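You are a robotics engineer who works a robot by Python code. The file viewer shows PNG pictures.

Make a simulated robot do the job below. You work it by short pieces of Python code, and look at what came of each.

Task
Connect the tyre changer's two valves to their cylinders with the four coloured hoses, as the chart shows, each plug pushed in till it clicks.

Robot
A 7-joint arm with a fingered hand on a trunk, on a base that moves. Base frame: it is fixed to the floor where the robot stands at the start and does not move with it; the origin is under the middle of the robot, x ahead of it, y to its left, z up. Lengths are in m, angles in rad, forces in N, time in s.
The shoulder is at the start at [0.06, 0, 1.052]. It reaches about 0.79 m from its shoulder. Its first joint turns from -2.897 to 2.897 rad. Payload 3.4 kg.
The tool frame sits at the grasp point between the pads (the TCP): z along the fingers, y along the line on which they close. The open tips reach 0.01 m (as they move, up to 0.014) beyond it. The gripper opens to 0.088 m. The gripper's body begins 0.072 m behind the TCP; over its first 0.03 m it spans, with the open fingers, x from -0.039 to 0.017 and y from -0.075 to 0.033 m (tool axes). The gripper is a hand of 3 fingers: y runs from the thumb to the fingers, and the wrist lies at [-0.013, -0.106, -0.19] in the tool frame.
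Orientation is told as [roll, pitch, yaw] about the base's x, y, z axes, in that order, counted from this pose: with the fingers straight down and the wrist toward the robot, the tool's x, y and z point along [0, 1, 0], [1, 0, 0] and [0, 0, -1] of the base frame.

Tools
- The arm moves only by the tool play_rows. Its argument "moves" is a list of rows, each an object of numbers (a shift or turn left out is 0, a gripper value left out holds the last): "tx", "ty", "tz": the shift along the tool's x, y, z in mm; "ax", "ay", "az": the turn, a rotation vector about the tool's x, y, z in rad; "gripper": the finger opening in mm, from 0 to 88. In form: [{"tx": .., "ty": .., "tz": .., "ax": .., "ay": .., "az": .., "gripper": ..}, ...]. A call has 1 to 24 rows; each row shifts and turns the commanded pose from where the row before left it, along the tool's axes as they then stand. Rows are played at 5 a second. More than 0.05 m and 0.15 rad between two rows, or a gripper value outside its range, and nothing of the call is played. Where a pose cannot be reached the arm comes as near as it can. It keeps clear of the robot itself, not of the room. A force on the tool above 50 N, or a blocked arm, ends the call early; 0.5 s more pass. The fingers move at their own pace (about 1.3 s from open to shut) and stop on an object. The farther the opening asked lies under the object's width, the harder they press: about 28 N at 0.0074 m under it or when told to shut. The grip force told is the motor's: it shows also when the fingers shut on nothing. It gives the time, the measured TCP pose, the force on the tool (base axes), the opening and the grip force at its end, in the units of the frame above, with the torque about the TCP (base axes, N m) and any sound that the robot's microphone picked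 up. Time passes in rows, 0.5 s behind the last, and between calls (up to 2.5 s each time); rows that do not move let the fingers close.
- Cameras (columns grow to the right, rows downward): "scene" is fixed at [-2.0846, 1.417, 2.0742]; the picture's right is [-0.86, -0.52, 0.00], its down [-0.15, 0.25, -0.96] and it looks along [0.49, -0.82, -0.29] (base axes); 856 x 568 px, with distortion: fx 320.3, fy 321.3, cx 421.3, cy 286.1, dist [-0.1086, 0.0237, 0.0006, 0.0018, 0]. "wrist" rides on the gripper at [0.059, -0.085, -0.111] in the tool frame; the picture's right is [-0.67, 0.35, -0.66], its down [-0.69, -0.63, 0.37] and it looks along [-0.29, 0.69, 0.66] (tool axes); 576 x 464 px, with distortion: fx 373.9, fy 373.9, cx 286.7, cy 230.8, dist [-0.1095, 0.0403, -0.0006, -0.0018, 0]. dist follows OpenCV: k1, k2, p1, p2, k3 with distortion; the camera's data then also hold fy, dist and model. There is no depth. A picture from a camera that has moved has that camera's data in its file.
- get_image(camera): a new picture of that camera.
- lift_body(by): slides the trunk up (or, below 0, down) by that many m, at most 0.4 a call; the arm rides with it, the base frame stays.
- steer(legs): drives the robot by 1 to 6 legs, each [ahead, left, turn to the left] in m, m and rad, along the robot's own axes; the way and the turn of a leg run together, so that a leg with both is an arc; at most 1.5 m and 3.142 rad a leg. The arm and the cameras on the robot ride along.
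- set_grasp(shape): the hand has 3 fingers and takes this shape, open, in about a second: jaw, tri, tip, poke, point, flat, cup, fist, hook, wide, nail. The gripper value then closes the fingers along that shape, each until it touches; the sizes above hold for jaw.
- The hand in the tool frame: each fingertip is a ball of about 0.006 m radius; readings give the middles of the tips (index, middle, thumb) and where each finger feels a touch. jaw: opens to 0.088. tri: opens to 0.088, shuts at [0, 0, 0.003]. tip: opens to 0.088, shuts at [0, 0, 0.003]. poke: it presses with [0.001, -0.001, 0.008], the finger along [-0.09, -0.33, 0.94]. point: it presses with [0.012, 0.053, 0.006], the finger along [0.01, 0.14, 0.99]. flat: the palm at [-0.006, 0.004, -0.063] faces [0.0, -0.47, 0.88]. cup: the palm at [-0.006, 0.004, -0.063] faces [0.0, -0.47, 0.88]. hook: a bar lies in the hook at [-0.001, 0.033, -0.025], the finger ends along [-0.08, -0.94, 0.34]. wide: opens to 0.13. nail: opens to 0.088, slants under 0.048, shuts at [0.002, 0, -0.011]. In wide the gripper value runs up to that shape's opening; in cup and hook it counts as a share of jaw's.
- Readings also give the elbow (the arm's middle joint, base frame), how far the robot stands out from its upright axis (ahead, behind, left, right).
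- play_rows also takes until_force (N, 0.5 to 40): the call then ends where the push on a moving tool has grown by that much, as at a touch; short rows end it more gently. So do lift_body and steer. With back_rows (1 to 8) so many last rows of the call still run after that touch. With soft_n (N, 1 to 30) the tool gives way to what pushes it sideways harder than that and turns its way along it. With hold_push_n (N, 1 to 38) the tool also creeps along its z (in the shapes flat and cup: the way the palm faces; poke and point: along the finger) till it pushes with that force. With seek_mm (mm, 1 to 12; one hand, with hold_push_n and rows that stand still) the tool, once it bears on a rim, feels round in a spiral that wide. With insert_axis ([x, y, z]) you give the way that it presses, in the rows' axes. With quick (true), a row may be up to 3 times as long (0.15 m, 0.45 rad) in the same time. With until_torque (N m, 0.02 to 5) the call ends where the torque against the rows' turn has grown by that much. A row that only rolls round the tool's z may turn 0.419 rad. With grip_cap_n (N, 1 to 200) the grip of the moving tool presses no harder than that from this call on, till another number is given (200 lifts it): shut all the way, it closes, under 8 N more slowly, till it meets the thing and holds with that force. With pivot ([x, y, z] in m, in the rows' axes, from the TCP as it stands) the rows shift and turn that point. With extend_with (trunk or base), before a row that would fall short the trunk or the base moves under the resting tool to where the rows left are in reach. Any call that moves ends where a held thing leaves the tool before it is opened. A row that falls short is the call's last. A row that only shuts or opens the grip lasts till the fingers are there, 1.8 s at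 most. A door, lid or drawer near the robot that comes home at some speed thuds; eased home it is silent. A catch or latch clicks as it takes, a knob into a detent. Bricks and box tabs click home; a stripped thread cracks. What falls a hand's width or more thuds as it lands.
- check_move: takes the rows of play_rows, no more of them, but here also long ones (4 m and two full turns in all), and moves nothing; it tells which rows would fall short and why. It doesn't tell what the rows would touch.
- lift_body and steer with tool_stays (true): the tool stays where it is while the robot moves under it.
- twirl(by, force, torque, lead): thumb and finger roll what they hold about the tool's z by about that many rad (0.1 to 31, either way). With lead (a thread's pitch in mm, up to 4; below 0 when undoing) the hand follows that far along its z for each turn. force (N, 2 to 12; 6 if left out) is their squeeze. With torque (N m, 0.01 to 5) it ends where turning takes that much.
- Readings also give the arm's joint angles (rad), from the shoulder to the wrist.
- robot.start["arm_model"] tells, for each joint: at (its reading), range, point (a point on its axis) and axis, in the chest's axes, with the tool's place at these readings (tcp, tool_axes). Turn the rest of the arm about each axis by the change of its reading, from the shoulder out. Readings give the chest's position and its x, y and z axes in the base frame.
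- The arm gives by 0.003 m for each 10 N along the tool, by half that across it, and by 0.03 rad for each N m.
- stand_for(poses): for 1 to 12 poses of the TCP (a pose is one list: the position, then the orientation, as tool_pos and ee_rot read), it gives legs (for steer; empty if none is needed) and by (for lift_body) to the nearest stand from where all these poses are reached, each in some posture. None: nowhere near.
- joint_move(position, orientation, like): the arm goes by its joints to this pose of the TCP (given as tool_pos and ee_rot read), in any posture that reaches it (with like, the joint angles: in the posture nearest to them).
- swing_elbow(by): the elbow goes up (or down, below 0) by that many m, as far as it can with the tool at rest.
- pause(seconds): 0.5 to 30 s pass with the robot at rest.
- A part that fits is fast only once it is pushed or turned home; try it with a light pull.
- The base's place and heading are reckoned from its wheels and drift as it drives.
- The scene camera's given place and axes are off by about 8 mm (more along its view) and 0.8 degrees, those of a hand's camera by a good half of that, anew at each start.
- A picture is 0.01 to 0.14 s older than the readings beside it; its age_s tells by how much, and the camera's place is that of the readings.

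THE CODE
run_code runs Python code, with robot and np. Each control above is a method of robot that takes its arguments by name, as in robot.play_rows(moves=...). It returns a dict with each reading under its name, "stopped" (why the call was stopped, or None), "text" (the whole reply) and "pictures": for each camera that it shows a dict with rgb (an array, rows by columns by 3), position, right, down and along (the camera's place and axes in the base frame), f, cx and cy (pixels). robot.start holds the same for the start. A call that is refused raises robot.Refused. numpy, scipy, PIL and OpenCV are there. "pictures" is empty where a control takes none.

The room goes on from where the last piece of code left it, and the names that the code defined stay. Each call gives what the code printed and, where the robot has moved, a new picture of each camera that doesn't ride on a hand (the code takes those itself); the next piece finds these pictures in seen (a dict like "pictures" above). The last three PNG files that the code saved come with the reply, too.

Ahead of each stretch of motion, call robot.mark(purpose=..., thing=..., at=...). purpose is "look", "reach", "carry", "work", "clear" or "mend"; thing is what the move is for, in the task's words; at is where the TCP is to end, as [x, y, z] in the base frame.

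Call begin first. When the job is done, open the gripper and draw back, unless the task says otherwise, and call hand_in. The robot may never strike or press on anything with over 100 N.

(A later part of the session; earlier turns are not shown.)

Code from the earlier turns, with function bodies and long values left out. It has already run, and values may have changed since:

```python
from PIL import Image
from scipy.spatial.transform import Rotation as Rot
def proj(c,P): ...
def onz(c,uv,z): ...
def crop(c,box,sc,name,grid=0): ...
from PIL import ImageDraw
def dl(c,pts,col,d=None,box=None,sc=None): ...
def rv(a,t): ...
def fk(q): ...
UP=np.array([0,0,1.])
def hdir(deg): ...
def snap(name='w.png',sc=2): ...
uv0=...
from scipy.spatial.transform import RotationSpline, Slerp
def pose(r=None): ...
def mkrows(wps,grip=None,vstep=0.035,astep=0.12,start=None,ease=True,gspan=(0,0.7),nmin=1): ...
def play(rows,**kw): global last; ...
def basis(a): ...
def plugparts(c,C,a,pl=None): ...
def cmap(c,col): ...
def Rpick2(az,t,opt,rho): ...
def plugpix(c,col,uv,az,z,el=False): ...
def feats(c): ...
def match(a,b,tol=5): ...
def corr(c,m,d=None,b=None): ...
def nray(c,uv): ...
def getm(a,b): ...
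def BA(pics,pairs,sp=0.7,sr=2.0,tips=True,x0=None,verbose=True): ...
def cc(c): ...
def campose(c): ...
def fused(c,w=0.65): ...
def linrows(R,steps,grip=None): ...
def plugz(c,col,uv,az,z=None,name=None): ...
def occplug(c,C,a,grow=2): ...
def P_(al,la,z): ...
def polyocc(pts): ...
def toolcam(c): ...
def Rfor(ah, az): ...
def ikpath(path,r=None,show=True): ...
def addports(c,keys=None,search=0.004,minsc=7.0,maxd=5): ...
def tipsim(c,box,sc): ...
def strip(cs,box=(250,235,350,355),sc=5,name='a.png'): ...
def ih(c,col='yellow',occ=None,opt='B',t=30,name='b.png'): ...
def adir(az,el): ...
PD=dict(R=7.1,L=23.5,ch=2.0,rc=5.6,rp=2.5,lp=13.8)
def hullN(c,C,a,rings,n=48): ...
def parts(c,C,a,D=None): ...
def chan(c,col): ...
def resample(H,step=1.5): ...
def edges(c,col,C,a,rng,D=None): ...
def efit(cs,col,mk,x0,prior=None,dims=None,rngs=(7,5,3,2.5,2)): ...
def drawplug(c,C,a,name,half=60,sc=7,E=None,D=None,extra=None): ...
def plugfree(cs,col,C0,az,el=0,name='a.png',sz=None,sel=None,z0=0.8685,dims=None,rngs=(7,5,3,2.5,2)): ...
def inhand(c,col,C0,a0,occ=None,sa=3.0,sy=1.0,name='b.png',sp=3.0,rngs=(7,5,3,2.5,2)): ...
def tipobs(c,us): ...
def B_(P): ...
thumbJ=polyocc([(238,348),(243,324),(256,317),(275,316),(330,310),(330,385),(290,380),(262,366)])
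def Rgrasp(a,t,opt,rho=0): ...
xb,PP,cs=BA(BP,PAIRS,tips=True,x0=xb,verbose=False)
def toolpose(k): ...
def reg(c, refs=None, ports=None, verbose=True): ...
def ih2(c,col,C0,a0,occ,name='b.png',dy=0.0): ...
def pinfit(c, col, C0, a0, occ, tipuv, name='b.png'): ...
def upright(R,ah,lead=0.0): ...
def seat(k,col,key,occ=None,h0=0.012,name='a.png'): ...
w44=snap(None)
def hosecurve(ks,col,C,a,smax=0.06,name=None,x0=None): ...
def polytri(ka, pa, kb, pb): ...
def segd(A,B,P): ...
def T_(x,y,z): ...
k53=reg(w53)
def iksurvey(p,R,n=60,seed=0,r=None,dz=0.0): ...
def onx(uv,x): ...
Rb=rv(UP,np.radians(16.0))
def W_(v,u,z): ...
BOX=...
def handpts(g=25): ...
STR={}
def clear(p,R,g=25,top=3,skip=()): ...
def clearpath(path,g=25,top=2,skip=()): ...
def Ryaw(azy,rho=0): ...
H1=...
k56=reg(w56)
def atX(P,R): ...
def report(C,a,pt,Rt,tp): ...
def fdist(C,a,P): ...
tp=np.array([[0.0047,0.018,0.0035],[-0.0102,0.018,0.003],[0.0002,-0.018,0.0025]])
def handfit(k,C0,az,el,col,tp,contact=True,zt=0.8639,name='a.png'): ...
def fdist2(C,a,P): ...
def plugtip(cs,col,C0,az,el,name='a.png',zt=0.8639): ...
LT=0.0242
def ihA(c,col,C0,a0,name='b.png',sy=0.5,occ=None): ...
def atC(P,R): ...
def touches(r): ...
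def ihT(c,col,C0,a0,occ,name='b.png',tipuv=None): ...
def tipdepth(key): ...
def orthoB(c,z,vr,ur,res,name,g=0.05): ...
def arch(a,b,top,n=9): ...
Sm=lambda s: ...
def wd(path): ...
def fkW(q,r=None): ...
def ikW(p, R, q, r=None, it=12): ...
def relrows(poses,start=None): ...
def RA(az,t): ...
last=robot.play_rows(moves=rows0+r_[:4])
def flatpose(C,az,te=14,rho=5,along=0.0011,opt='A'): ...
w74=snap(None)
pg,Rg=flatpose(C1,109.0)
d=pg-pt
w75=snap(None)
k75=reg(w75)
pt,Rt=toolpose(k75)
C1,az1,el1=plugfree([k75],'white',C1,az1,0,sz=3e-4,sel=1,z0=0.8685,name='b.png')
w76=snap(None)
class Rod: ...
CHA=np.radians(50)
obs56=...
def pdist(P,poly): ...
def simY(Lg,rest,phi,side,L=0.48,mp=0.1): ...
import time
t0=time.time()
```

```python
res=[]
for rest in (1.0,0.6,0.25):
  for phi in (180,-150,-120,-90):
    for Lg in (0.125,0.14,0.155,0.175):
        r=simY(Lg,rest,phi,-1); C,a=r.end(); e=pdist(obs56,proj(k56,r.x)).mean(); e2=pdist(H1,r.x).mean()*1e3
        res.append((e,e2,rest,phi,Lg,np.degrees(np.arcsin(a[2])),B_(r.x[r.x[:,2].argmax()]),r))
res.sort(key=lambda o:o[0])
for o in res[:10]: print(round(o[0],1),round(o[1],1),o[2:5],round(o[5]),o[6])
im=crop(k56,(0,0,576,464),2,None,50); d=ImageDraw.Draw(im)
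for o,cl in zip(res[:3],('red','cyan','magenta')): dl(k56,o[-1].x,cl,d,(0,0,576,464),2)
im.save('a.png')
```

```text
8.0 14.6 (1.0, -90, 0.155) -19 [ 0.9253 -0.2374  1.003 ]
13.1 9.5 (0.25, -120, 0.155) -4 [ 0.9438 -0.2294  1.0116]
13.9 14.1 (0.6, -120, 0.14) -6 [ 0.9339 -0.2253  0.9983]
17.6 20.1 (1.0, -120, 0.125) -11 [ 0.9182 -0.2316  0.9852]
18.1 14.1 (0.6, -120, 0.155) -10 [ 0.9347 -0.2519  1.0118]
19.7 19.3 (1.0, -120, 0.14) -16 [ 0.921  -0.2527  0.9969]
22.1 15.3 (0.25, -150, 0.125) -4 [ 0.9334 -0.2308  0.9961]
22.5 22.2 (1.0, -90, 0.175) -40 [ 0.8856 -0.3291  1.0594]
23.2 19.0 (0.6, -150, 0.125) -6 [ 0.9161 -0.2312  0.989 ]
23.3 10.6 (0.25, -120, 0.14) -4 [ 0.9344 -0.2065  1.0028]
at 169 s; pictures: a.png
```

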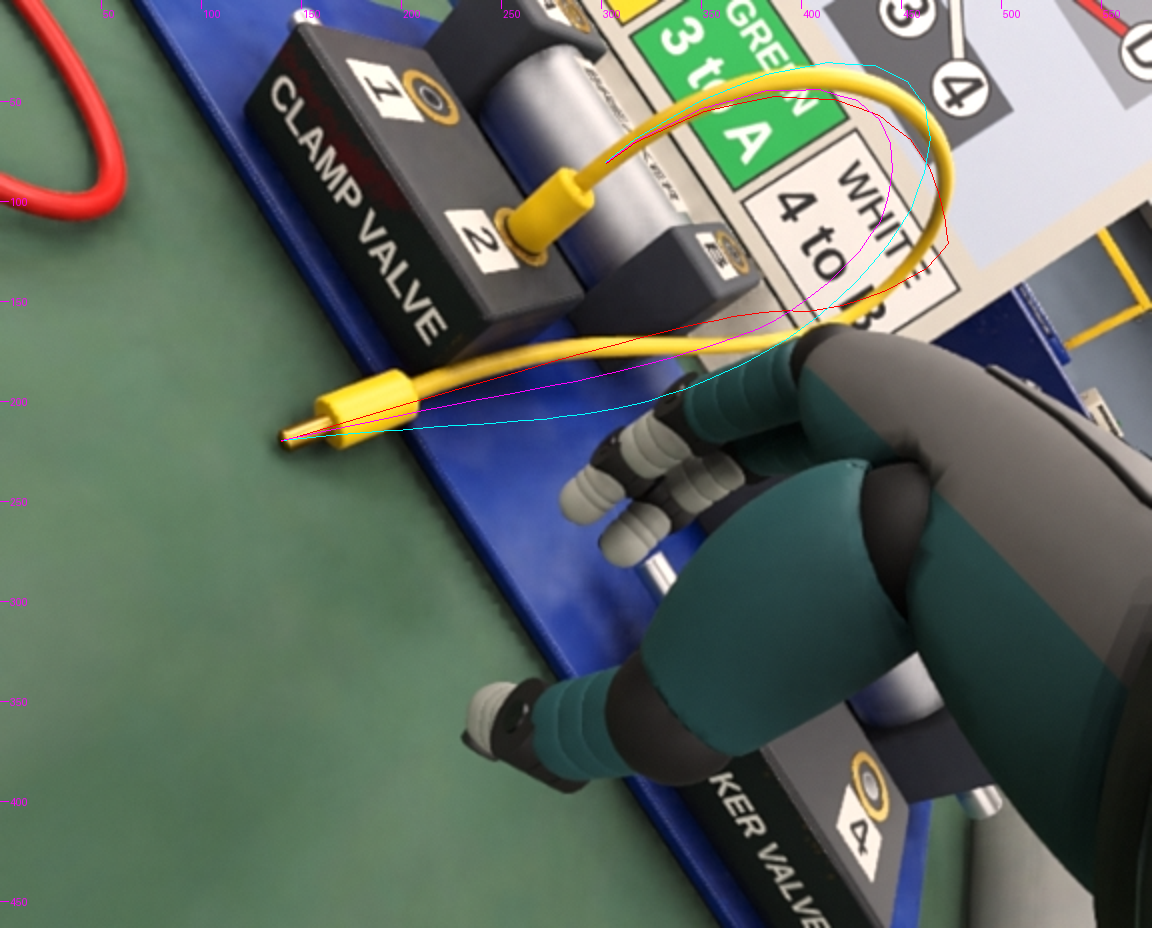

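```python
print('first yellow hand side',np.degrees(np.arctan2(*(-pose(w44['r'])[1][:2,2])[::-1]))-16)
occA2=polyocc([(252,322),(257,310),(268,305),(276,305),(283,301),(294,306),(320,306),(330,275),(360,240),(576,240),(576,464),(300,464),(290,350),(260,340)])
Ch,ah=ihT(w76,'white',np.array([-0.0016,-0.0009,0.003]),np.array([0.971,0.0,0.236]),occA2)
def azel(a): return round(np.degrees(np.arctan2(a[1],a[0]))-16),round(np.degrees(np.arcsin(a[2])))
q0_=np.array(last['joint angles']); Ri=Rfor(ah,178+16); pi_=PP['p4']+[0,0,LT+0.012]-Ri@Ch
q1_=ikW(pi_,Ri,[0.64,0.69,-0.08,1.95,-1.38,-1.3,-0.91])[0]; print(q1_.round(2))
for s in np.linspace(0,1,11):
    q=q0_*(1-s)+q1_*s; p,R=fkW(q); print(round(s,1),B_(p),azel(R@ah),'roll',round(np.degrees(np.arcsin(R[2,1]))),q.round(2))
```

```text
first yellow hand side -122.3750241642418
inhand 0.293 C [-1.9 -0.8  2.9] a [ 0.992 -0.103  0.074] t_eff 4.3 tip [22.1 -3.3  4.7] res [-0.8  0.6  1.4 -0.9 -0.6  0.5]
[ 0.71  0.76 -0.04  1.91 -1.35 -1.5  -0.98]
0.0 [0.6208 0.0607 0.8721] (101, 9) roll 5 [-0.99  0.22  0.12  2.43 -1.78  0.53  2.74]
0.1 [0.642  0.0333 0.8464] (109, 2) roll -2 [-0.82  0.27  0.1   2.37 -1.74  0.32  2.37]
0.2 [0.6634 0.0069 0.8301] (120, 1) roll -8 [-0.65  0.33  0.08  2.32 -1.69  0.12  2.  ]
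0.3 [ 0.688  -0.0195  0.8213] (131, 2) roll -9 [-0.48  0.38  0.07  2.27 -1.65 -0.08  1.63]
0.4 [ 0.7173 -0.0483  0.8188] (142, 2) roll -5 [-0.31  0.43  0.05  2.22 -1.61 -0.28  1.25]
0.5 [ 0.7511 -0.0821  0.8219] (153, -2) roll 2 [-0.14  0.49  0.04  2.17 -1.57 -0.48  0.88]
0.6 [ 0.7872 -0.1239  0.8311] (160, -12) roll 11 [ 0.03  0.54  0.02  2.12 -1.52 -0.69  0.51]
0.7 [ 0.8217 -0.1762  0.8472] (163, -27) roll 18 [ 0.2   0.6   0.01  2.07 -1.48 -0.89  0.14]
0.8 [ 0.8488 -0.2405  0.871 ] (162, -45) roll 19 [ 0.37  0.65 -0.01  2.02 -1.44 -1.09 -0.24]
0.9 [ 0.8613 -0.316   0.9023] (158, -67) roll 15 [ 0.54  0.71 -0.02  1.96 -1.4  -1.29 -0.61]
code144:4: RuntimeWarning: invalid value encountered in arcsin
  def azel(a): return round(np.degrees(np.arctan2(a[1],a[0]))-16),round(np.degrees(np.arcsin(a[2])))
Traceback (most recent call last):
  File "code144", line 8, in <module>
    q=q0_*(1-s)+q1_*s; p,R=fkW(q); print(round(s,1),B_(p),azel(R@ah),'roll',round(np.degrees(np.arcsin(R[2,1]))),q.round(2))
                                                          ~~~~^^^^^^
  File "code144", line 4, in azel
    def azel(a): return round(np.degrees(np.arctan2(a[1],a[0]))-16),round(np.degrees(np.arcsin(a[2])))
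                                                                    ~~~~~^^^^^^^^^^^^^^^^^^^^^^^^^^^^^
ValueError: cannot convert float NaN to integer
at 169 s; pictures: b.png
```

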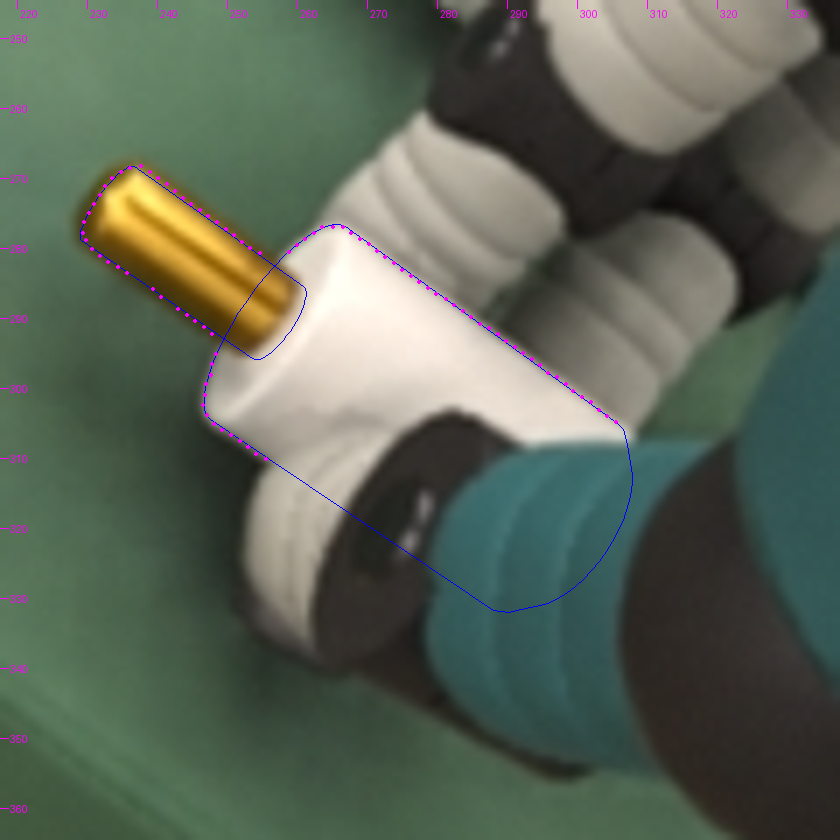

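```python
def faces(t,C,a):
    v,e1,e2=basis(a); an=np.linspace(0,2*np.pi,50); ring=np.outer(np.cos(an),e1)+np.outer(np.sin(an),e2); L=PD['L']/2e3
    return [C+a*L+ring*PD['R']/1e3, C+a*L+ring*PD['rp']/1e3, C+a*(L+PD['lp']/1e3)+ring*PD['rp']/1e3]
def ihfix(c,col,C0,a0,occ,te,dims=None):
    t=toolcam(c); t['occ']=occ; sg=np.sign(a0[0])
    def mk(x):
        a=np.array([sg*np.cos(np.radians(te)),np.radians(x[3]),np.sin(np.radians(te))]); return [(C0+x[:3]*1e-3,a/np.linalg.norm(a))]
    x,e=efit([t],col,mk,[0,0,0,np.degrees(a0[1])],prior=lambda x:np.array([x[1]/0.4]),rngs=(5,3,2.5,2),dims=dims); C,a=mk(x)[0]; return t,C,a,e,x
o=Image.new('RGB',(1500,1000)); box=(222,262,272,312)
for i,te in enumerate((3,8,13)):
    t,C,a,e,x=ihfix(w76,'white',np.array([-0.0017,-0.0008,0.003]),np.array([0.98,-0.04,0.15]),occA2,te); print(te,(C*1e3).round(1),a.round(3),round(e,3))
    im=crop(t,box,10,None,10); d=ImageDraw.Draw(im)
    for P in faces(t,C,a): dl(t,P,'blue',d,box,10)
    o.paste(im,(500*i,0))
o.paste(crop(t,box,10,None,10),(0,500)); o.paste(crop(w75,box,10,None,10),(500,500)); o.paste(crop(w74,(214,268,264,318),10,None,10),(1000,500)); o.save('a.png')
```

```text
3 [-1.8 -0.9  2.8] [ 0.992 -0.118  0.052] 0.177
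8 [-2.  -0.8  2.9] [ 0.989 -0.056  0.139] 0.238
13 [-1.9 -0.8  2.9] [0.974 0.007 0.225] 0.312
at 169 s; pictures: a.png
```

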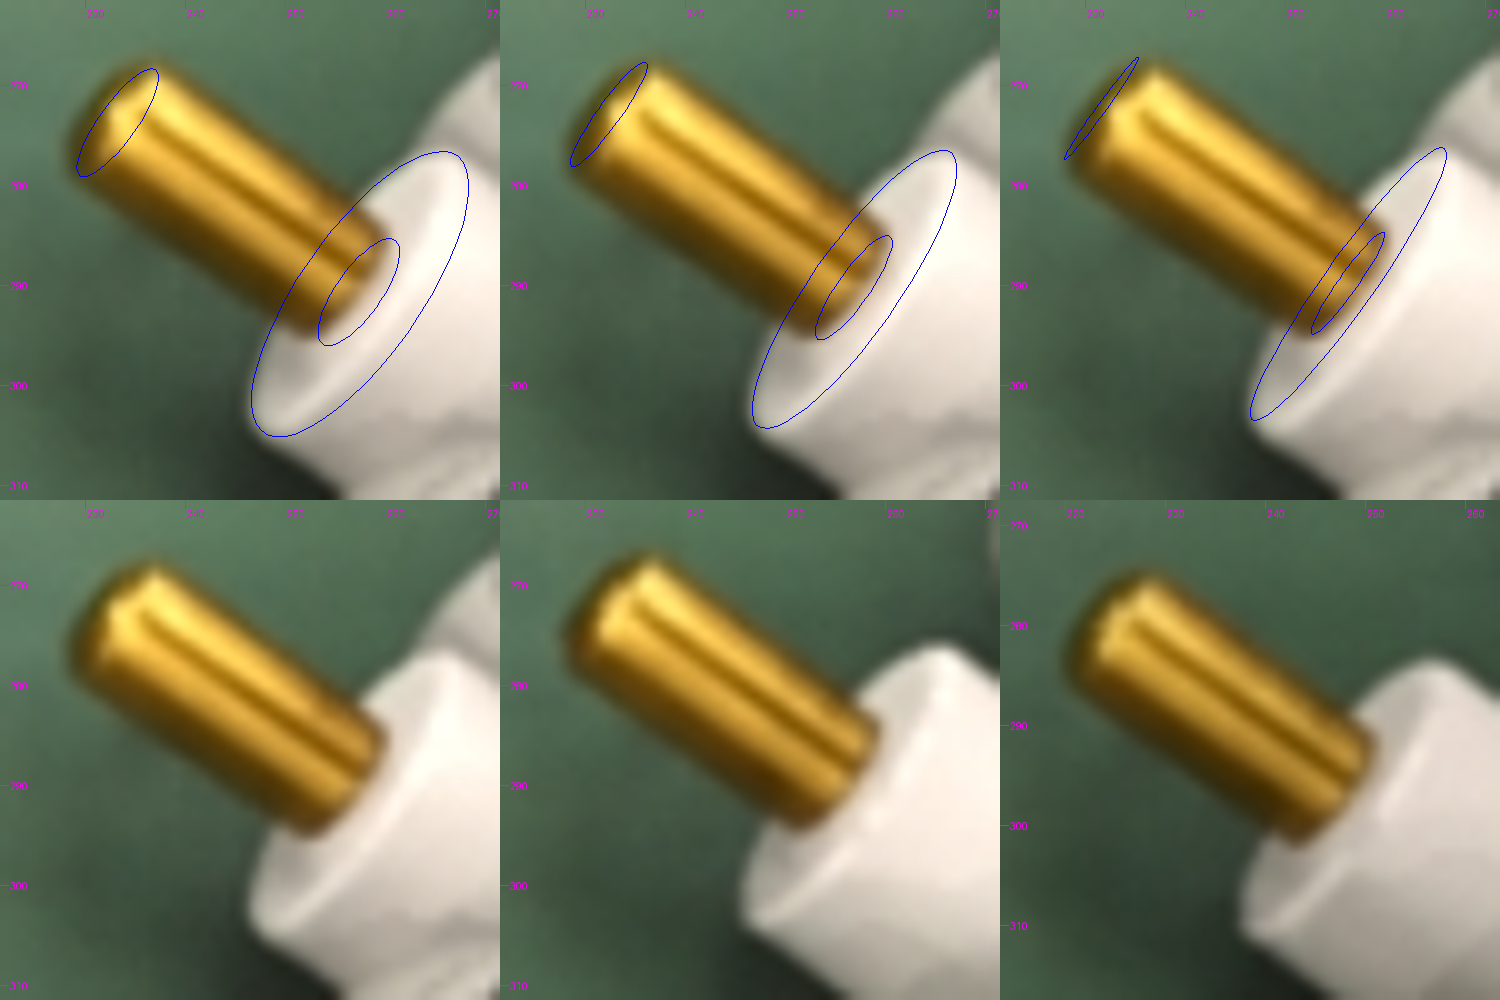

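```python
Ch=np.array([-0.002,-0.0008,0.0029]); ah=np.array([0.989,-0.056,0.139]); ah/=np.linalg.norm(ah)
pt,Rt=toolpose(k75); uh=Rt.T@UP   # the hose's lying-plane normal, in the tool frame
def Rplug(az,el,roll=0,a_h=None):
    # tool orientation that points the held plug at (az,el), bench degrees; the hand stays on the plug's upper side
    a_h=ah if a_h is None else a_h; n=-UP-a_h*(-UP@a_h); n/=np.linalg.norm(n); a=adir(az+16,el); m=adir(az+16,el+90); m=rv(a,np.radians(roll))@m
    return np.c_[a,m,np.cross(a,m)]@np.c_[a_h,n,np.cross(a_h,n)].T
def dense(L,n=60):
    s=np.linspace(0,len(L)-1,n); return np.c_[[np.interp(s,range(len(L)),L[:,j]) for j in range(3)]].T
def simcarry(path,side,strands=('yellow','y2plug','yCplug'),Lg=0.16,mu=0.5,sub=3,r=None,start=None):
    p,R=start or (pt,Rt)
    if r is None:
        r=Rod(Lg=Lg,side=side,mu=mu); r.clamp(p+R@Ch,R@ah,R@uh); r.settle(30)
    r.strands=[(dense(STR[k][0],150 if len(STR[k][0])>2 else 10),STR[k][1]+0.002) for k in strands]; tr=[r.x.copy()]; Ms=[]
    for pn,Rn in path:
        S=Slerp([0,1],Rot.from_matrix([R,Rn]))
        for t in np.arange(1,sub+1)/sub:
            Rq=S(t).as_matrix(); r.clamp(p*(1-t)+pn*t+Rq@Ch,Rq@ah,Rq@uh); r.step(); r.step()
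        p,R=pn,Rn; tr.append(r.x.copy()); Ms.append(np.linalg.norm(r.M))
    r.settle(100); tr.append(r.x.copy()); C,a=r.end(); print('free plug',B_(C),azel(a),'max M',round(max(Ms),3)); return r,tr
def topview(trs,name='a.png',every=3,cols=None):
    S_=1400; W=int(0.85*S_); H=int(0.52*S_); im=Image.new('RGB',(W,H+int(0.36*S_)),'white'); d=ImageDraw.Draw(im)
    f=lambda v,u:((0.22-u)*S_,(1.09-v)*S_); g=lambda z,u:((0.22-u)*S_,H+(1.2-z)*S_)
    for k,b in BOX.items():
        x0,y0=f(b[0][1],b[1][1]); x1,y1=f(b[0][0],b[1][0]); d.rectangle([x0,max(y0,0),x1,y1],outline='gray')
        if k!='chart': x0,y0=g(b[2][1],b[1][1]); x1,y1=g(0.85,b[1][0]); d.rectangle([x0,y0,x1,y1],outline='gray')
    for k in uv0:
        if k in PP and len(k)<=2 and k not in('yf','yn'): x,y=f(*(PP[k]@Rb)[:2]); d.ellipse([x-5,y-5,x+5,y+5],outline='black')
    for k,(L,rr) in STR.items(): Q=L@Rb; d.line([f(q[0],q[1]) for q in Q],fill='orange',width=3); d.line([g(q[2],q[1]) for q in Q],fill='orange',width=3)
    for tr,cl in zip(trs,cols or ('blue','red','green','magenta')):
        for i,x in enumerate(tr):
            fin=i==len(tr)-1
            if i%every and not fin: continue
            Q=x@Rb; d.line([f(q[0],q[1]) for q in Q],fill=cl,width=4 if fin else 1); d.line([g(q[2],q[1]) for q in Q],fill=cl,width=4 if fin else 1)
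            X,Y=f(*Q[-2,:2]); d.ellipse([X-4,Y-4,X+4,Y+4],fill=cl)
    im.save(name)
STR.pop('w2',None)
def atC(P,R): return (np.array(P)-R@Ch,R)
def mkcarry(W,**k):
    wp=[atC(W_(*w[:3]),Rplug(*w[3:])) for w in W]; rows=mkrows(wp,start=(pt,Rt),**k); return rows,mkrows.path
v4,u4,z4=PP['p4']@Rb
W1=[(0.635,0.045,0.905,105,0),(0.68,0.0,0.96,125,-5),(0.73,-0.08,1.0,148,-15),(0.765,-0.19,1.01,160,-35),(0.785,-0.31,0.995,165,-60),(0.83,-0.385,0.965,175,-82),(v4,u4,z4+LT+0.012,178,-86)]
rows,path=mkcarry(W1,vstep=0.025,astep=0.09); print(len(rows),ikpath(path,show=False).round(2)); print(robot.check_move(moves=relrows(path[1::2]+path[-1:],(pt,Rt)))['text'])
t0=time.time(); r1,tr1=simcarry(path,1); print(time.time()-t0); topview([tr1])
```

```text
29 [-1.34 -1.47 -1.75  1.93 -0.06  0.47 -3.  ]
every row is in reach
fingertips at the last pose, as now bent (base frame): [[0.929, -0.139, 0.934], [0.931, -0.138, 0.947], [0.933, -0.158, 0.939]]
free plug [ 0.8045 -0.3248  0.8798] (-157, -46) max M 0.036
1.6669042110443115
at 169 s; pictures: scene, a.png
```

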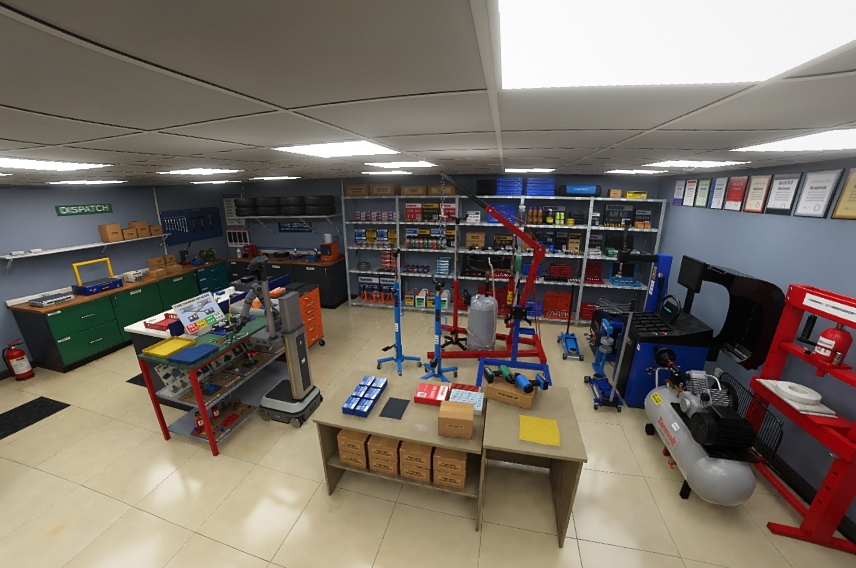

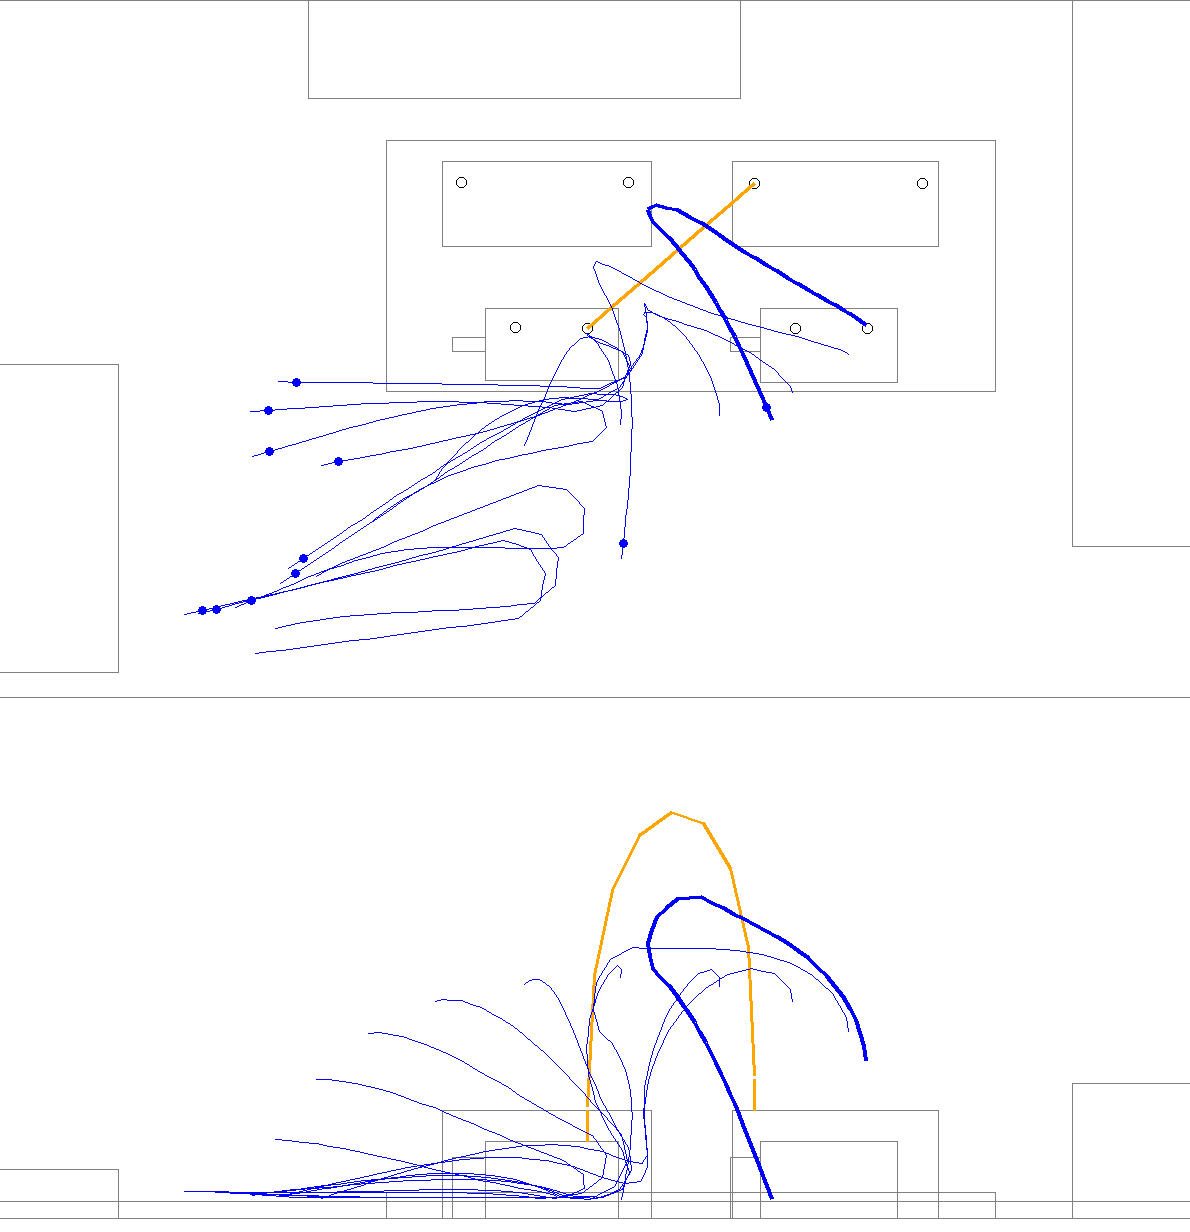

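```python
def tail(phi):
    Ra=Rplug(phi,-86); pa=PP['p4']+[0,0,LT-0.006]-Ra@Ch; Rb_=Rplug(phi,-60); 
    return [(pa,Ra),(PP['p4']+[0,0,0.018]-Rb_@Ch,Rb_),(PP['p4']+[0,0,0.004]-Rb_@Ch,Rb_)]
V={}
V['a']=[(0.63,0.055,0.91,101,-3),(0.665,0.03,1.01,103,-22),(0.715,-0.06,1.10,110,-38),(0.74,-0.20,1.11,125,-45),(0.76,-0.33,1.06,145,-58),(0.805,-0.39,0.99,158,-76),(v4,u4,z4+LT+0.012,160,-86)]
V['b']=[(0.63,0.055,0.91,101,-3),(0.665,0.03,1.0,103,-22),(0.735,-0.07,1.04,110,-35),(0.765,-0.20,1.04,120,-42),(0.775,-0.33,1.02,140,-55),(0.81,-0.39,0.98,158,-76),(v4,u4,z4+LT+0.012,165,-86)]
V['c']=[(0.63,0.055,0.91,101,-3),(0.665,0.03,1.03,103,-25),(0.70,-0.06,1.17,112,-45),(0.72,-0.20,1.19,135,-55),(0.74,-0.33,1.10,160,-62),(0.795,-0.39,1.0,172,-76),(v4,u4,z4+LT+0.012,178,-86)]
T=[];PV={}
for k_,W in V.items():
    rows,path=mkcarry(W,vstep=0.025,astep=0.09); PV[k_]=(rows,path); q=ikpath(path+tail(W[-1][3]),show=False); print(k_,len(rows),q.round(2))
    print(robot.check_move(moves=relrows(path[1::2]+path[-1:]+tail(W[-1][3]),(pt,Rt)))['text'].split('\n')[0])
    r_,tr=simcarry(path,1); T.append(tr)
for i,tr in enumerate(T): topview([tr],'abc'[i]+'.png',every=3)
```

```text
a 33 [-1.62 -0.85 -2.08  2.04 -1.95 -0.3  -0.3 ]
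every row is in reach
free plug [ 0.839  -0.3155  0.8935] (-188, -42) max M 0.023
b 32 [ 0.41  0.54 -0.24  1.98 -1.45 -1.01 -0.35]
every row is in reach
free plug [ 0.8254 -0.3153  0.8823] (-188, -39) max M 0.021
c 37 [-1.51 -1.32 -1.8   1.81 -0.27  0.59 -2.43]
every row is in reach
free plug [ 0.829  -0.3396  0.9182] (-176, -47) max M 0.025
at 169 s; pictures: scene, a.png, b.png, c.png
```

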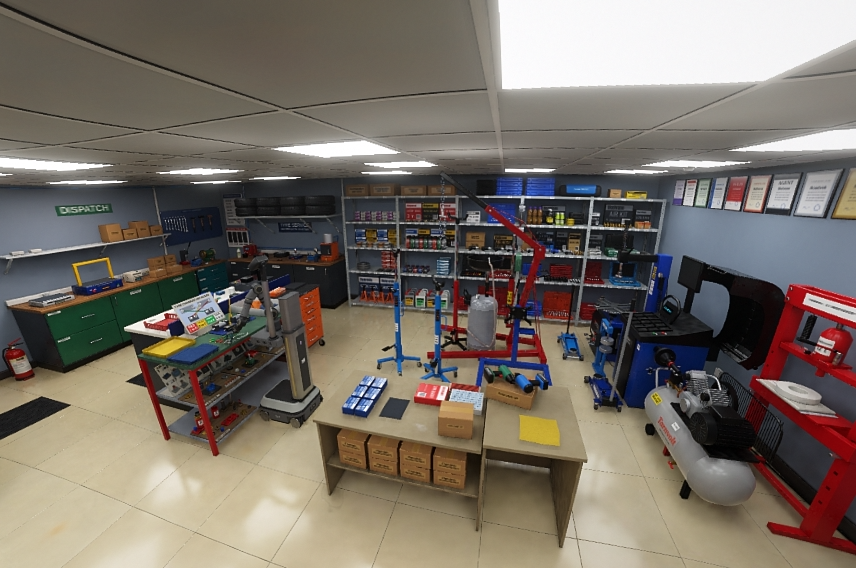

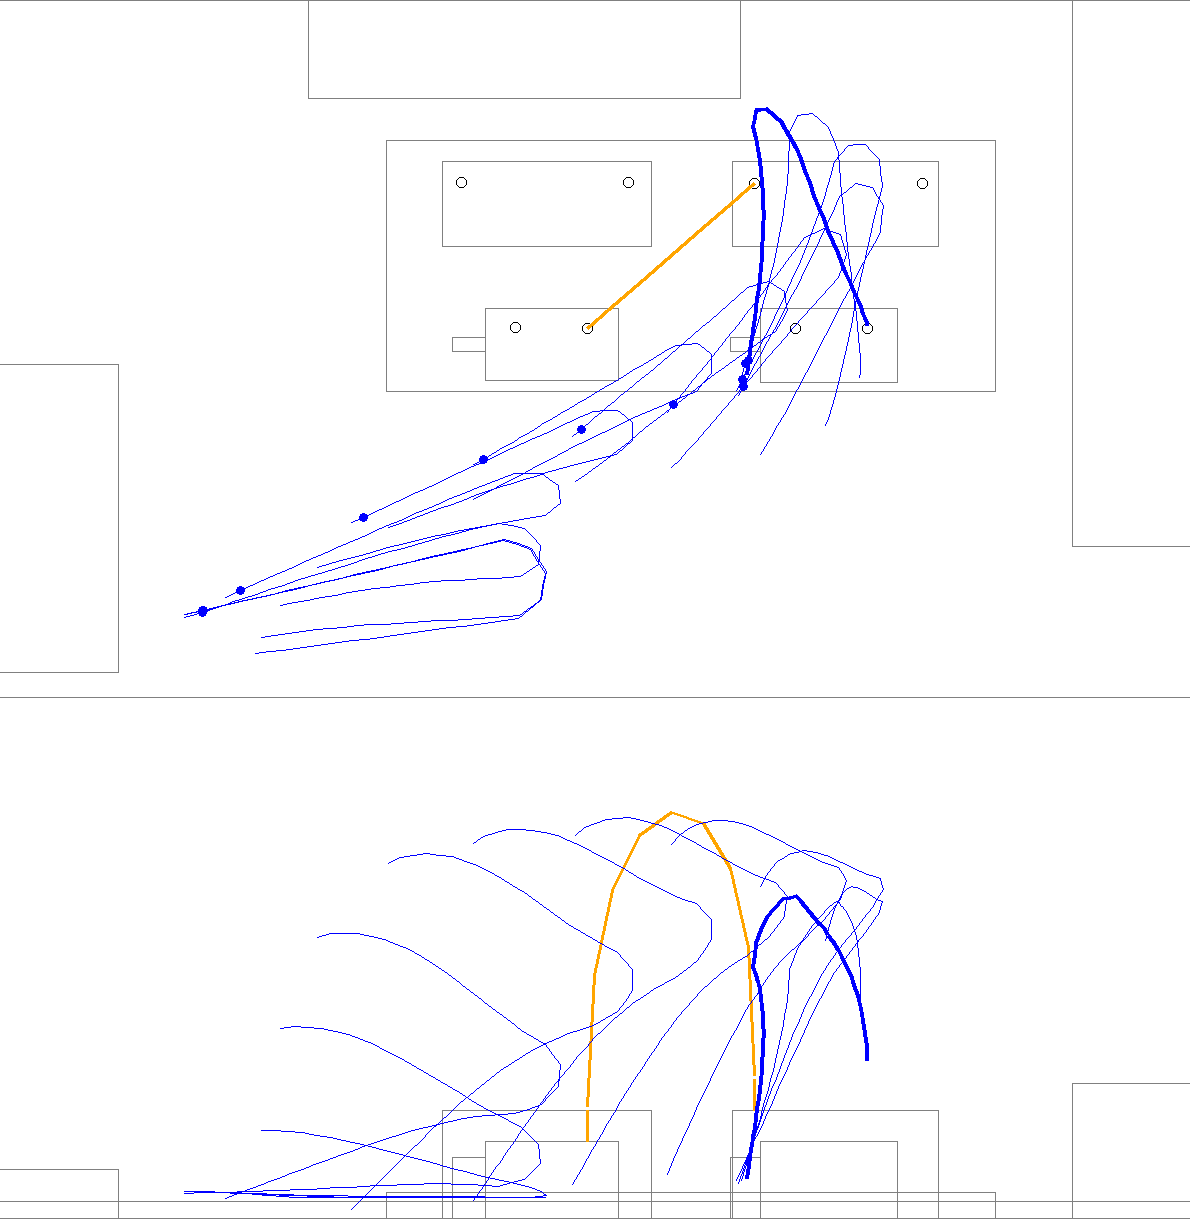

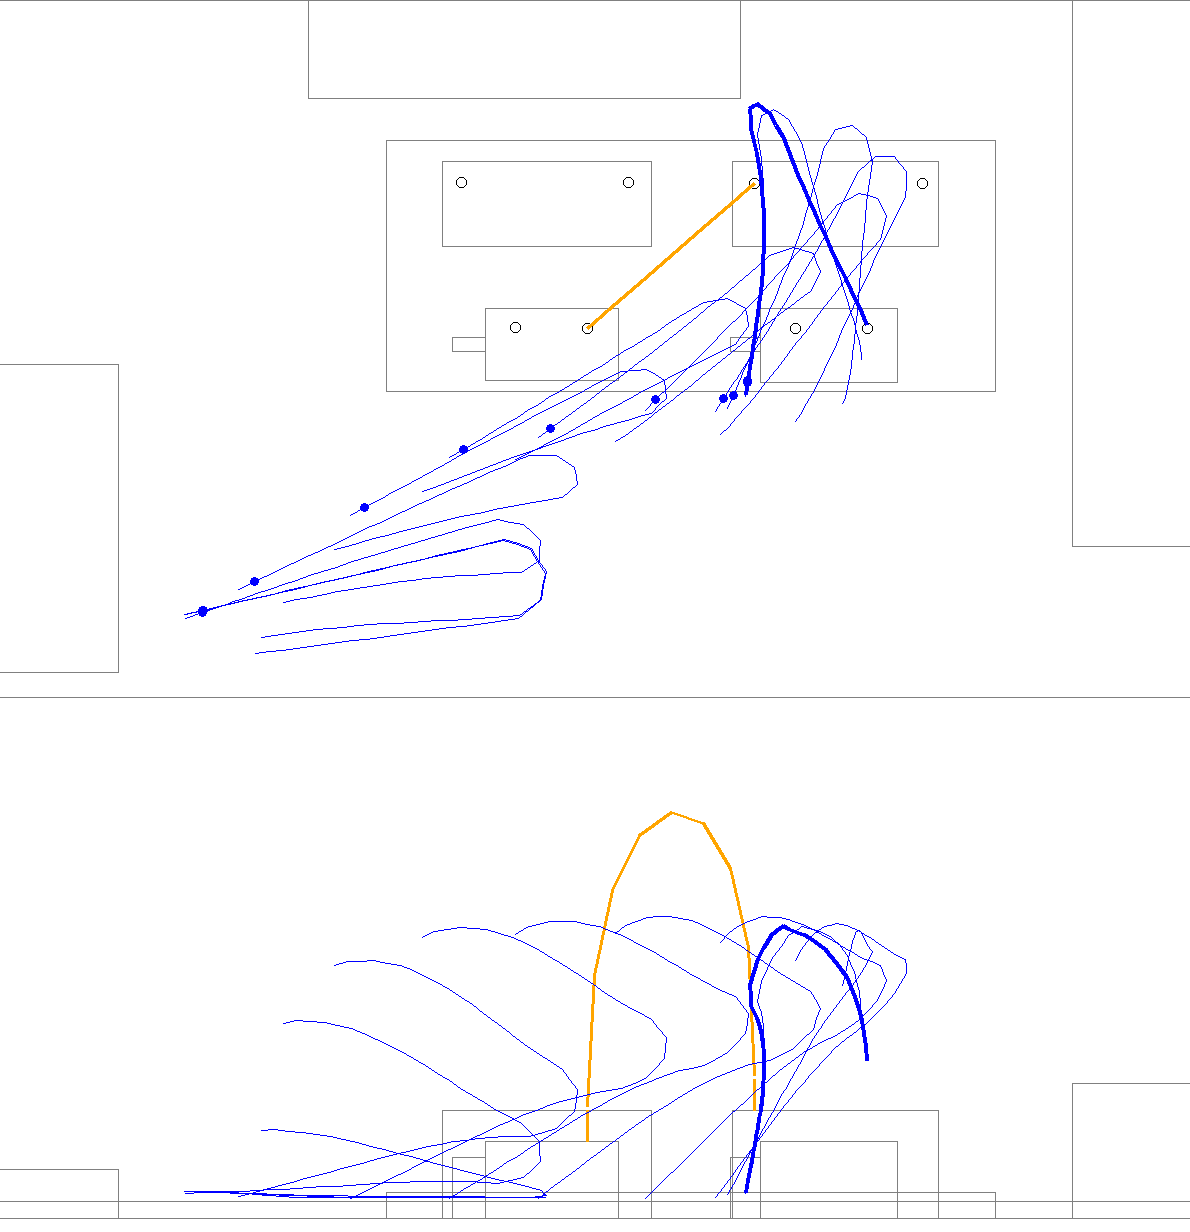

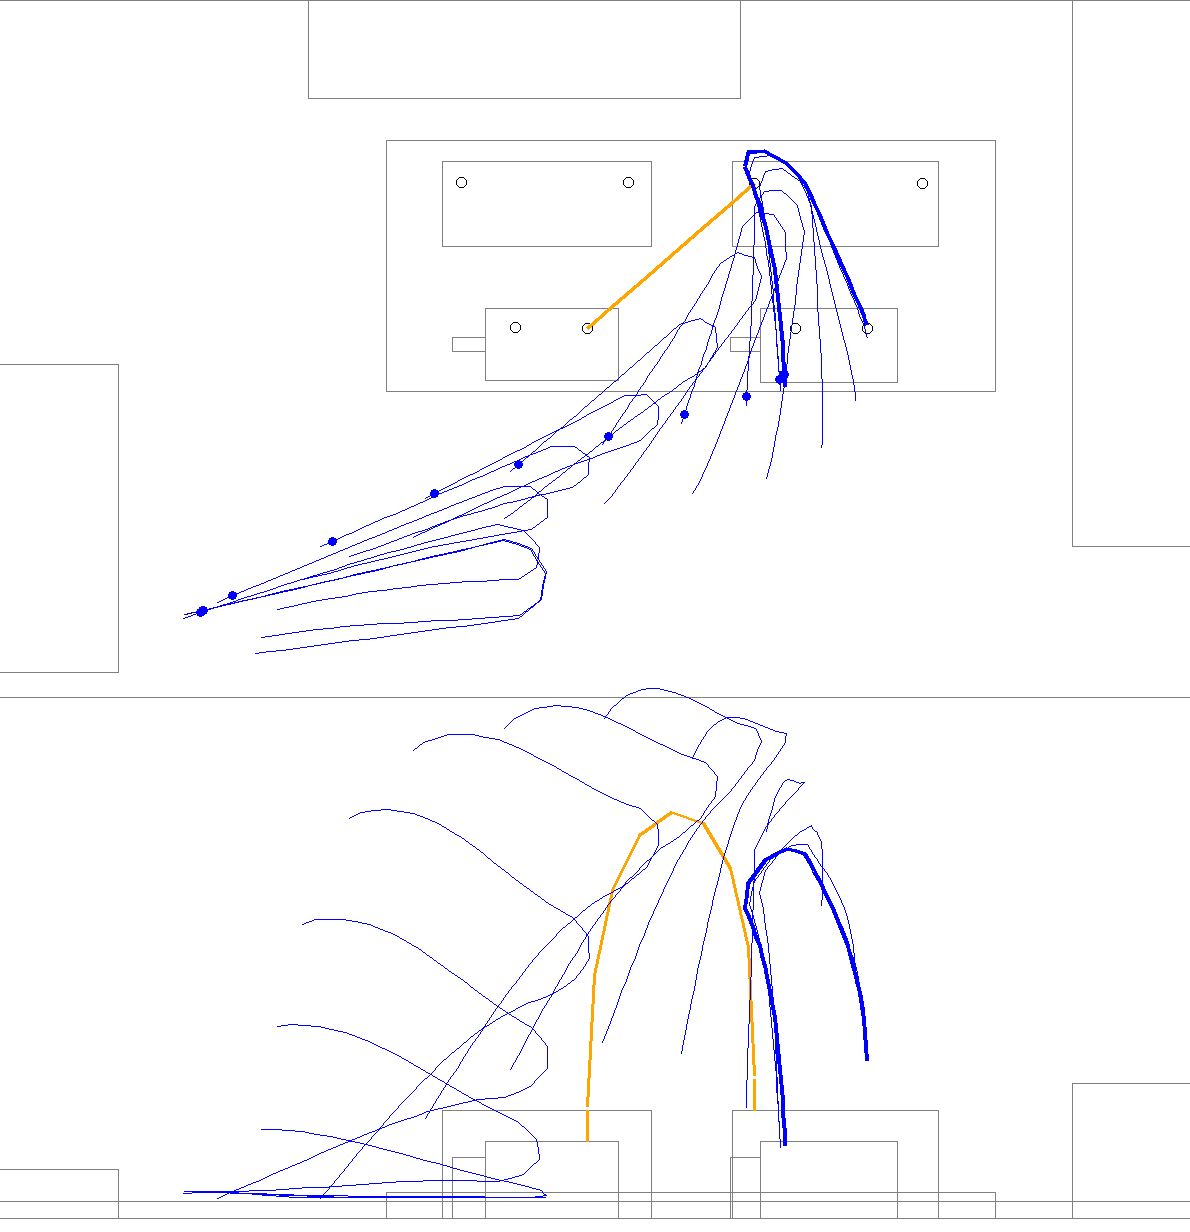

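```python
V={}
V['d']=[(0.628,0.056,0.91,101,-3),(0.655,0.035,1.0,102,-22),(0.71,-0.06,1.075,108,-38),(0.75,-0.20,1.06,120,-45),(0.76,-0.33,1.02,143,-56),(0.79,-0.39,0.975,168,-76),(v4,u4,z4+LT+0.012,180,-86)]
V['e']=[(0.628,0.056,0.91,101,-3),(0.655,0.035,1.0,102,-22),(0.71,-0.06,1.075,108,-38),(0.75,-0.20,1.05,124,-45),(0.755,-0.32,1.0,152,-56),(0.785,-0.385,0.965,178,-76),(v4,u4,z4+LT+0.012,186,-86)]
T=[]
for k_,W in V.items():
    rows,path=mkcarry(W,vstep=0.025,astep=0.09); PV[k_]=(rows,path); q=ikpath(path+tail(W[-1][3]),show=False); print(k_,len(rows),q.round(2))
    probe=[(path[-1][0],rv(UP,np.radians(45))@path[-1][1])]
    print(robot.check_move(moves=relrows(path[1::2]+path[-1:]+tail(W[-1][3])+probe,(pt,Rt)))['text'].split('\n')[0])
    r_,tr=simcarry(path,1); T.append(tr)
for i,tr in enumerate(T): topview([tr],'abc'[i]+'.png',every=3)
ikpath(PV['d'][1]); 
for uv in [(473,109),(424,140),(450,330),(480,455)]: print('tray',B_(onz(k53,uv,0.946)),B_(onz(k53,uv,0.8615)))
```

```text
d 34 [-1.52 -1.33 -1.8   1.78 -0.25  0.64 -2.46]
every row is in reach
free plug [ 0.824  -0.3151  0.8812] (-191, -42) max M 0.022
e 35 [-1.56 -1.34 -1.81  1.68 -0.22  0.78 -2.54]
would fall short: row 12, 17, 18, 19, 20, 22 (row 12: joint 4 at its end (1 is at the shoulder); short by 0.042 m and 0.175 rad; another posture of the arm reaches the last pose; with extend_with the robot looks for a place from which the rows are in reach)
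free plug [ 0.8237 -0.3151  0.8812] (-191, -43) max M 0.022
[-0.96  0.19  0.14  2.4  -1.64  0.51  2.57] 0.0 0.0 elbow [ 0.46 -0.05  1.3 ] wrist [0.49 0.14 1.06]
[-0.96  0.14  0.12  2.35 -1.36  0.49  2.22] 0.0 0.0 elbow [ 0.46 -0.06  1.31] wrist [0.5  0.15 1.08]
[-0.94  0.11  0.13  2.28 -1.08  0.54  1.85] 0.0 0.0 elbow [ 0.45 -0.07  1.31] wrist [0.5  0.16 1.1 ]
[-0.93  0.09  0.14  2.21 -0.95  0.66  1.65] 0.0 0.0 elbow [ 0.45 -0.08  1.31] wrist [0.5  0.17 1.13]
[-0.93  0.07  0.16  2.14 -0.87  0.78  1.5 ] 0.0 0.0 elbow [ 0.45 -0.08  1.31] wrist [0.5  0.18 1.15]
[-0.92  0.06  0.16  2.07 -0.84  0.9   1.38] 0.0 0.0 elbow [ 0.45 -0.08  1.31] wrist [0.5  0.19 1.17]
[-0.92  0.06  0.16  2.01 -0.83  0.99  1.28] 0.0 0.0 elbow [ 0.45 -0.08  1.31] wrist [0.51 0.2  1.19]
[-0.9   0.04  0.16  1.98 -0.83  1.03  1.19] 0.0 0.0 elbow [ 0.45 -0.09  1.31] wrist [0.52 0.2  1.21]
[-0.87  0.    0.15  1.97 -0.83  1.06  1.09] 0.0 0.0 elbow [ 0.45 -0.1   1.31] wrist [0.53 0.19 1.22]
[-0.84 -0.03  0.13  1.97 -0.84  1.08  0.99] 0.0 0.0 elbow [ 0.44 -0.11  1.31] wrist [0.54 0.18 1.24]
[-0.81 -0.07  0.12  1.98 -0.85  1.08  0.9 ] 0.0 0.0 elbow [ 0.44 -0.11  1.31] wrist [0.55 0.17 1.24]
[-0.78 -0.1   0.1   2.01 -0.88  1.06  0.84] 0.0 0.0 elbow [ 0.44 -0.12  1.31] wrist [0.56 0.16 1.25]
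[-0.74 -0.14  0.08  2.06 -0.9   1.01  0.78] 0.0 0.0 elbow [ 0.43 -0.13  1.32] wrist [0.57 0.14 1.24]
[-0.71 -0.19  0.05  2.12 -0.92  0.93  0.72] 0.0 0.0 elbow [ 0.43 -0.14  1.31] wrist [0.58 0.12 1.24]
[-0.67 -0.24  0.02  2.18 -0.94  0.85  0.65] 0.0 0.0 elbow [ 0.42 -0.15  1.31] wrist [0.59 0.1  1.23]
[-0.63 -0.29 -0.03  2.24 -0.96  0.77  0.59] 0.0 0.0 elbow [ 0.41 -0.16  1.31] wrist [0.6  0.07 1.23]
[-0.6  -0.33 -0.08  2.29 -0.99  0.69  0.51] 0.0 0.0 elbow [ 0.4  -0.17  1.31] wrist [0.61 0.05 1.22]
[-0.56 -0.37 -0.13  2.34 -1.02  0.61  0.44] 0.0 0.0 elbow [ 0.4  -0.18  1.31] wrist [0.62 0.02 1.22]
[-0.52 -0.42 -0.19  2.4  -1.06  0.5   0.35] 0.0 0.0 elbow [ 0.39 -0.19  1.3 ] wrist [ 0.63 -0.01  1.21]
[-0.48 -0.46 -0.27  2.46 -1.1   0.37  0.24] 0.0 0.0 elbow [ 0.38 -0.2   1.3 ] wrist [ 0.63 -0.04  1.2 ]
[-0.45 -0.49 -0.38  2.51 -1.13  0.23  0.1 ] 0.0 0.0 elbow [ 0.37 -0.2   1.3 ] wrist [ 0.64 -0.07  1.19]
[-0.47 -0.52 -0.54  2.54 -1.13  0.12 -0.09] 0.0 0.0 elbow [ 0.37 -0.21  1.29] wrist [ 0.64 -0.11  1.17]
[-0.59 -0.56 -0.77  2.55 -1.14  0.06 -0.28] 0.0 0.0 elbow [ 0.38 -0.24  1.29] wrist [ 0.65 -0.14  1.16]
[-0.73 -0.64 -0.99  2.54 -1.18  0.03 -0.46] 0.0 0.0 elbow [ 0.39 -0.26  1.27] wrist [ 0.65 -0.16  1.15]
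[-0.82 -0.72 -1.16  2.53 -1.24 -0.   -0.59] 0.0 0.0 elbow [ 0.39 -0.29  1.26] wrist [ 0.66 -0.18  1.13]
[-0.91 -0.91 -1.32  2.52 -1.26  0.05 -0.82] 0.0 0.0 elbow [ 0.39 -0.33  1.22] wrist [ 0.66 -0.2   1.12]
[-0.96 -1.09 -1.42  2.48 -1.06  0.11 -1.25] 0.0 0.0 elbow [ 0.39 -0.36  1.18] wrist [ 0.67 -0.22  1.1 ]
[-0.98 -1.23 -1.49  2.44 -0.81  0.16 -1.69] 0.0 0.0 elbow [ 0.39 -0.37  1.14] wrist [ 0.67 -0.24  1.09]
[-1.01 -1.33 -1.55  2.38 -0.61  0.22 -2.05] 0.0 0.0 elbow [ 0.4  -0.38  1.12] wrist [ 0.68 -0.26  1.07]
[-1.05 -1.41 -1.6   2.32 -0.49  0.28 -2.32] 0.0 0.0 elbow [ 0.41 -0.39  1.09] wrist [ 0.69 -0.27  1.05]
[-1.11 -1.47 -1.66  2.23 -0.33  0.34 -2.6 ] 0.001 0.01 elbow [ 0.42 -0.39  1.08] wrist [ 0.71 -0.28  1.04]
[-1.21 -1.47 -1.72  2.1  -0.1   0.41 -2.91] 0.003 0.03 elbow [ 0.45 -0.39  1.07] wrist [ 0.74 -0.29  1.02]
[-1.3  -1.47 -1.75  1.97 -0.04  0.48 -3.  ] 0.009 0.06 elbow [ 0.47 -0.39  1.07] wrist [ 0.77 -0.3   1.01]
[-1.35 -1.47 -1.75  1.9  -0.06  0.52 -3.  ] 0.014 0.1 elbow [ 0.49 -0.39  1.07] wrist [ 0.78 -0.31  1.01]
tray [ 1.1959 -0.5361  0.946 ] [ 1.5292 -0.8568  0.8615]
tray [ 1.028  -0.3751  0.946 ] [ 1.2166 -0.557   0.8615]
tray [ 0.8715 -0.3584  0.946 ] [ 0.9252 -0.5259  0.8615]
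tray [ 0.81   -0.3686  0.946 ] [ 0.8107 -0.5449  0.8615]
at 169 s; pictures: scene, a.png, b.png
```

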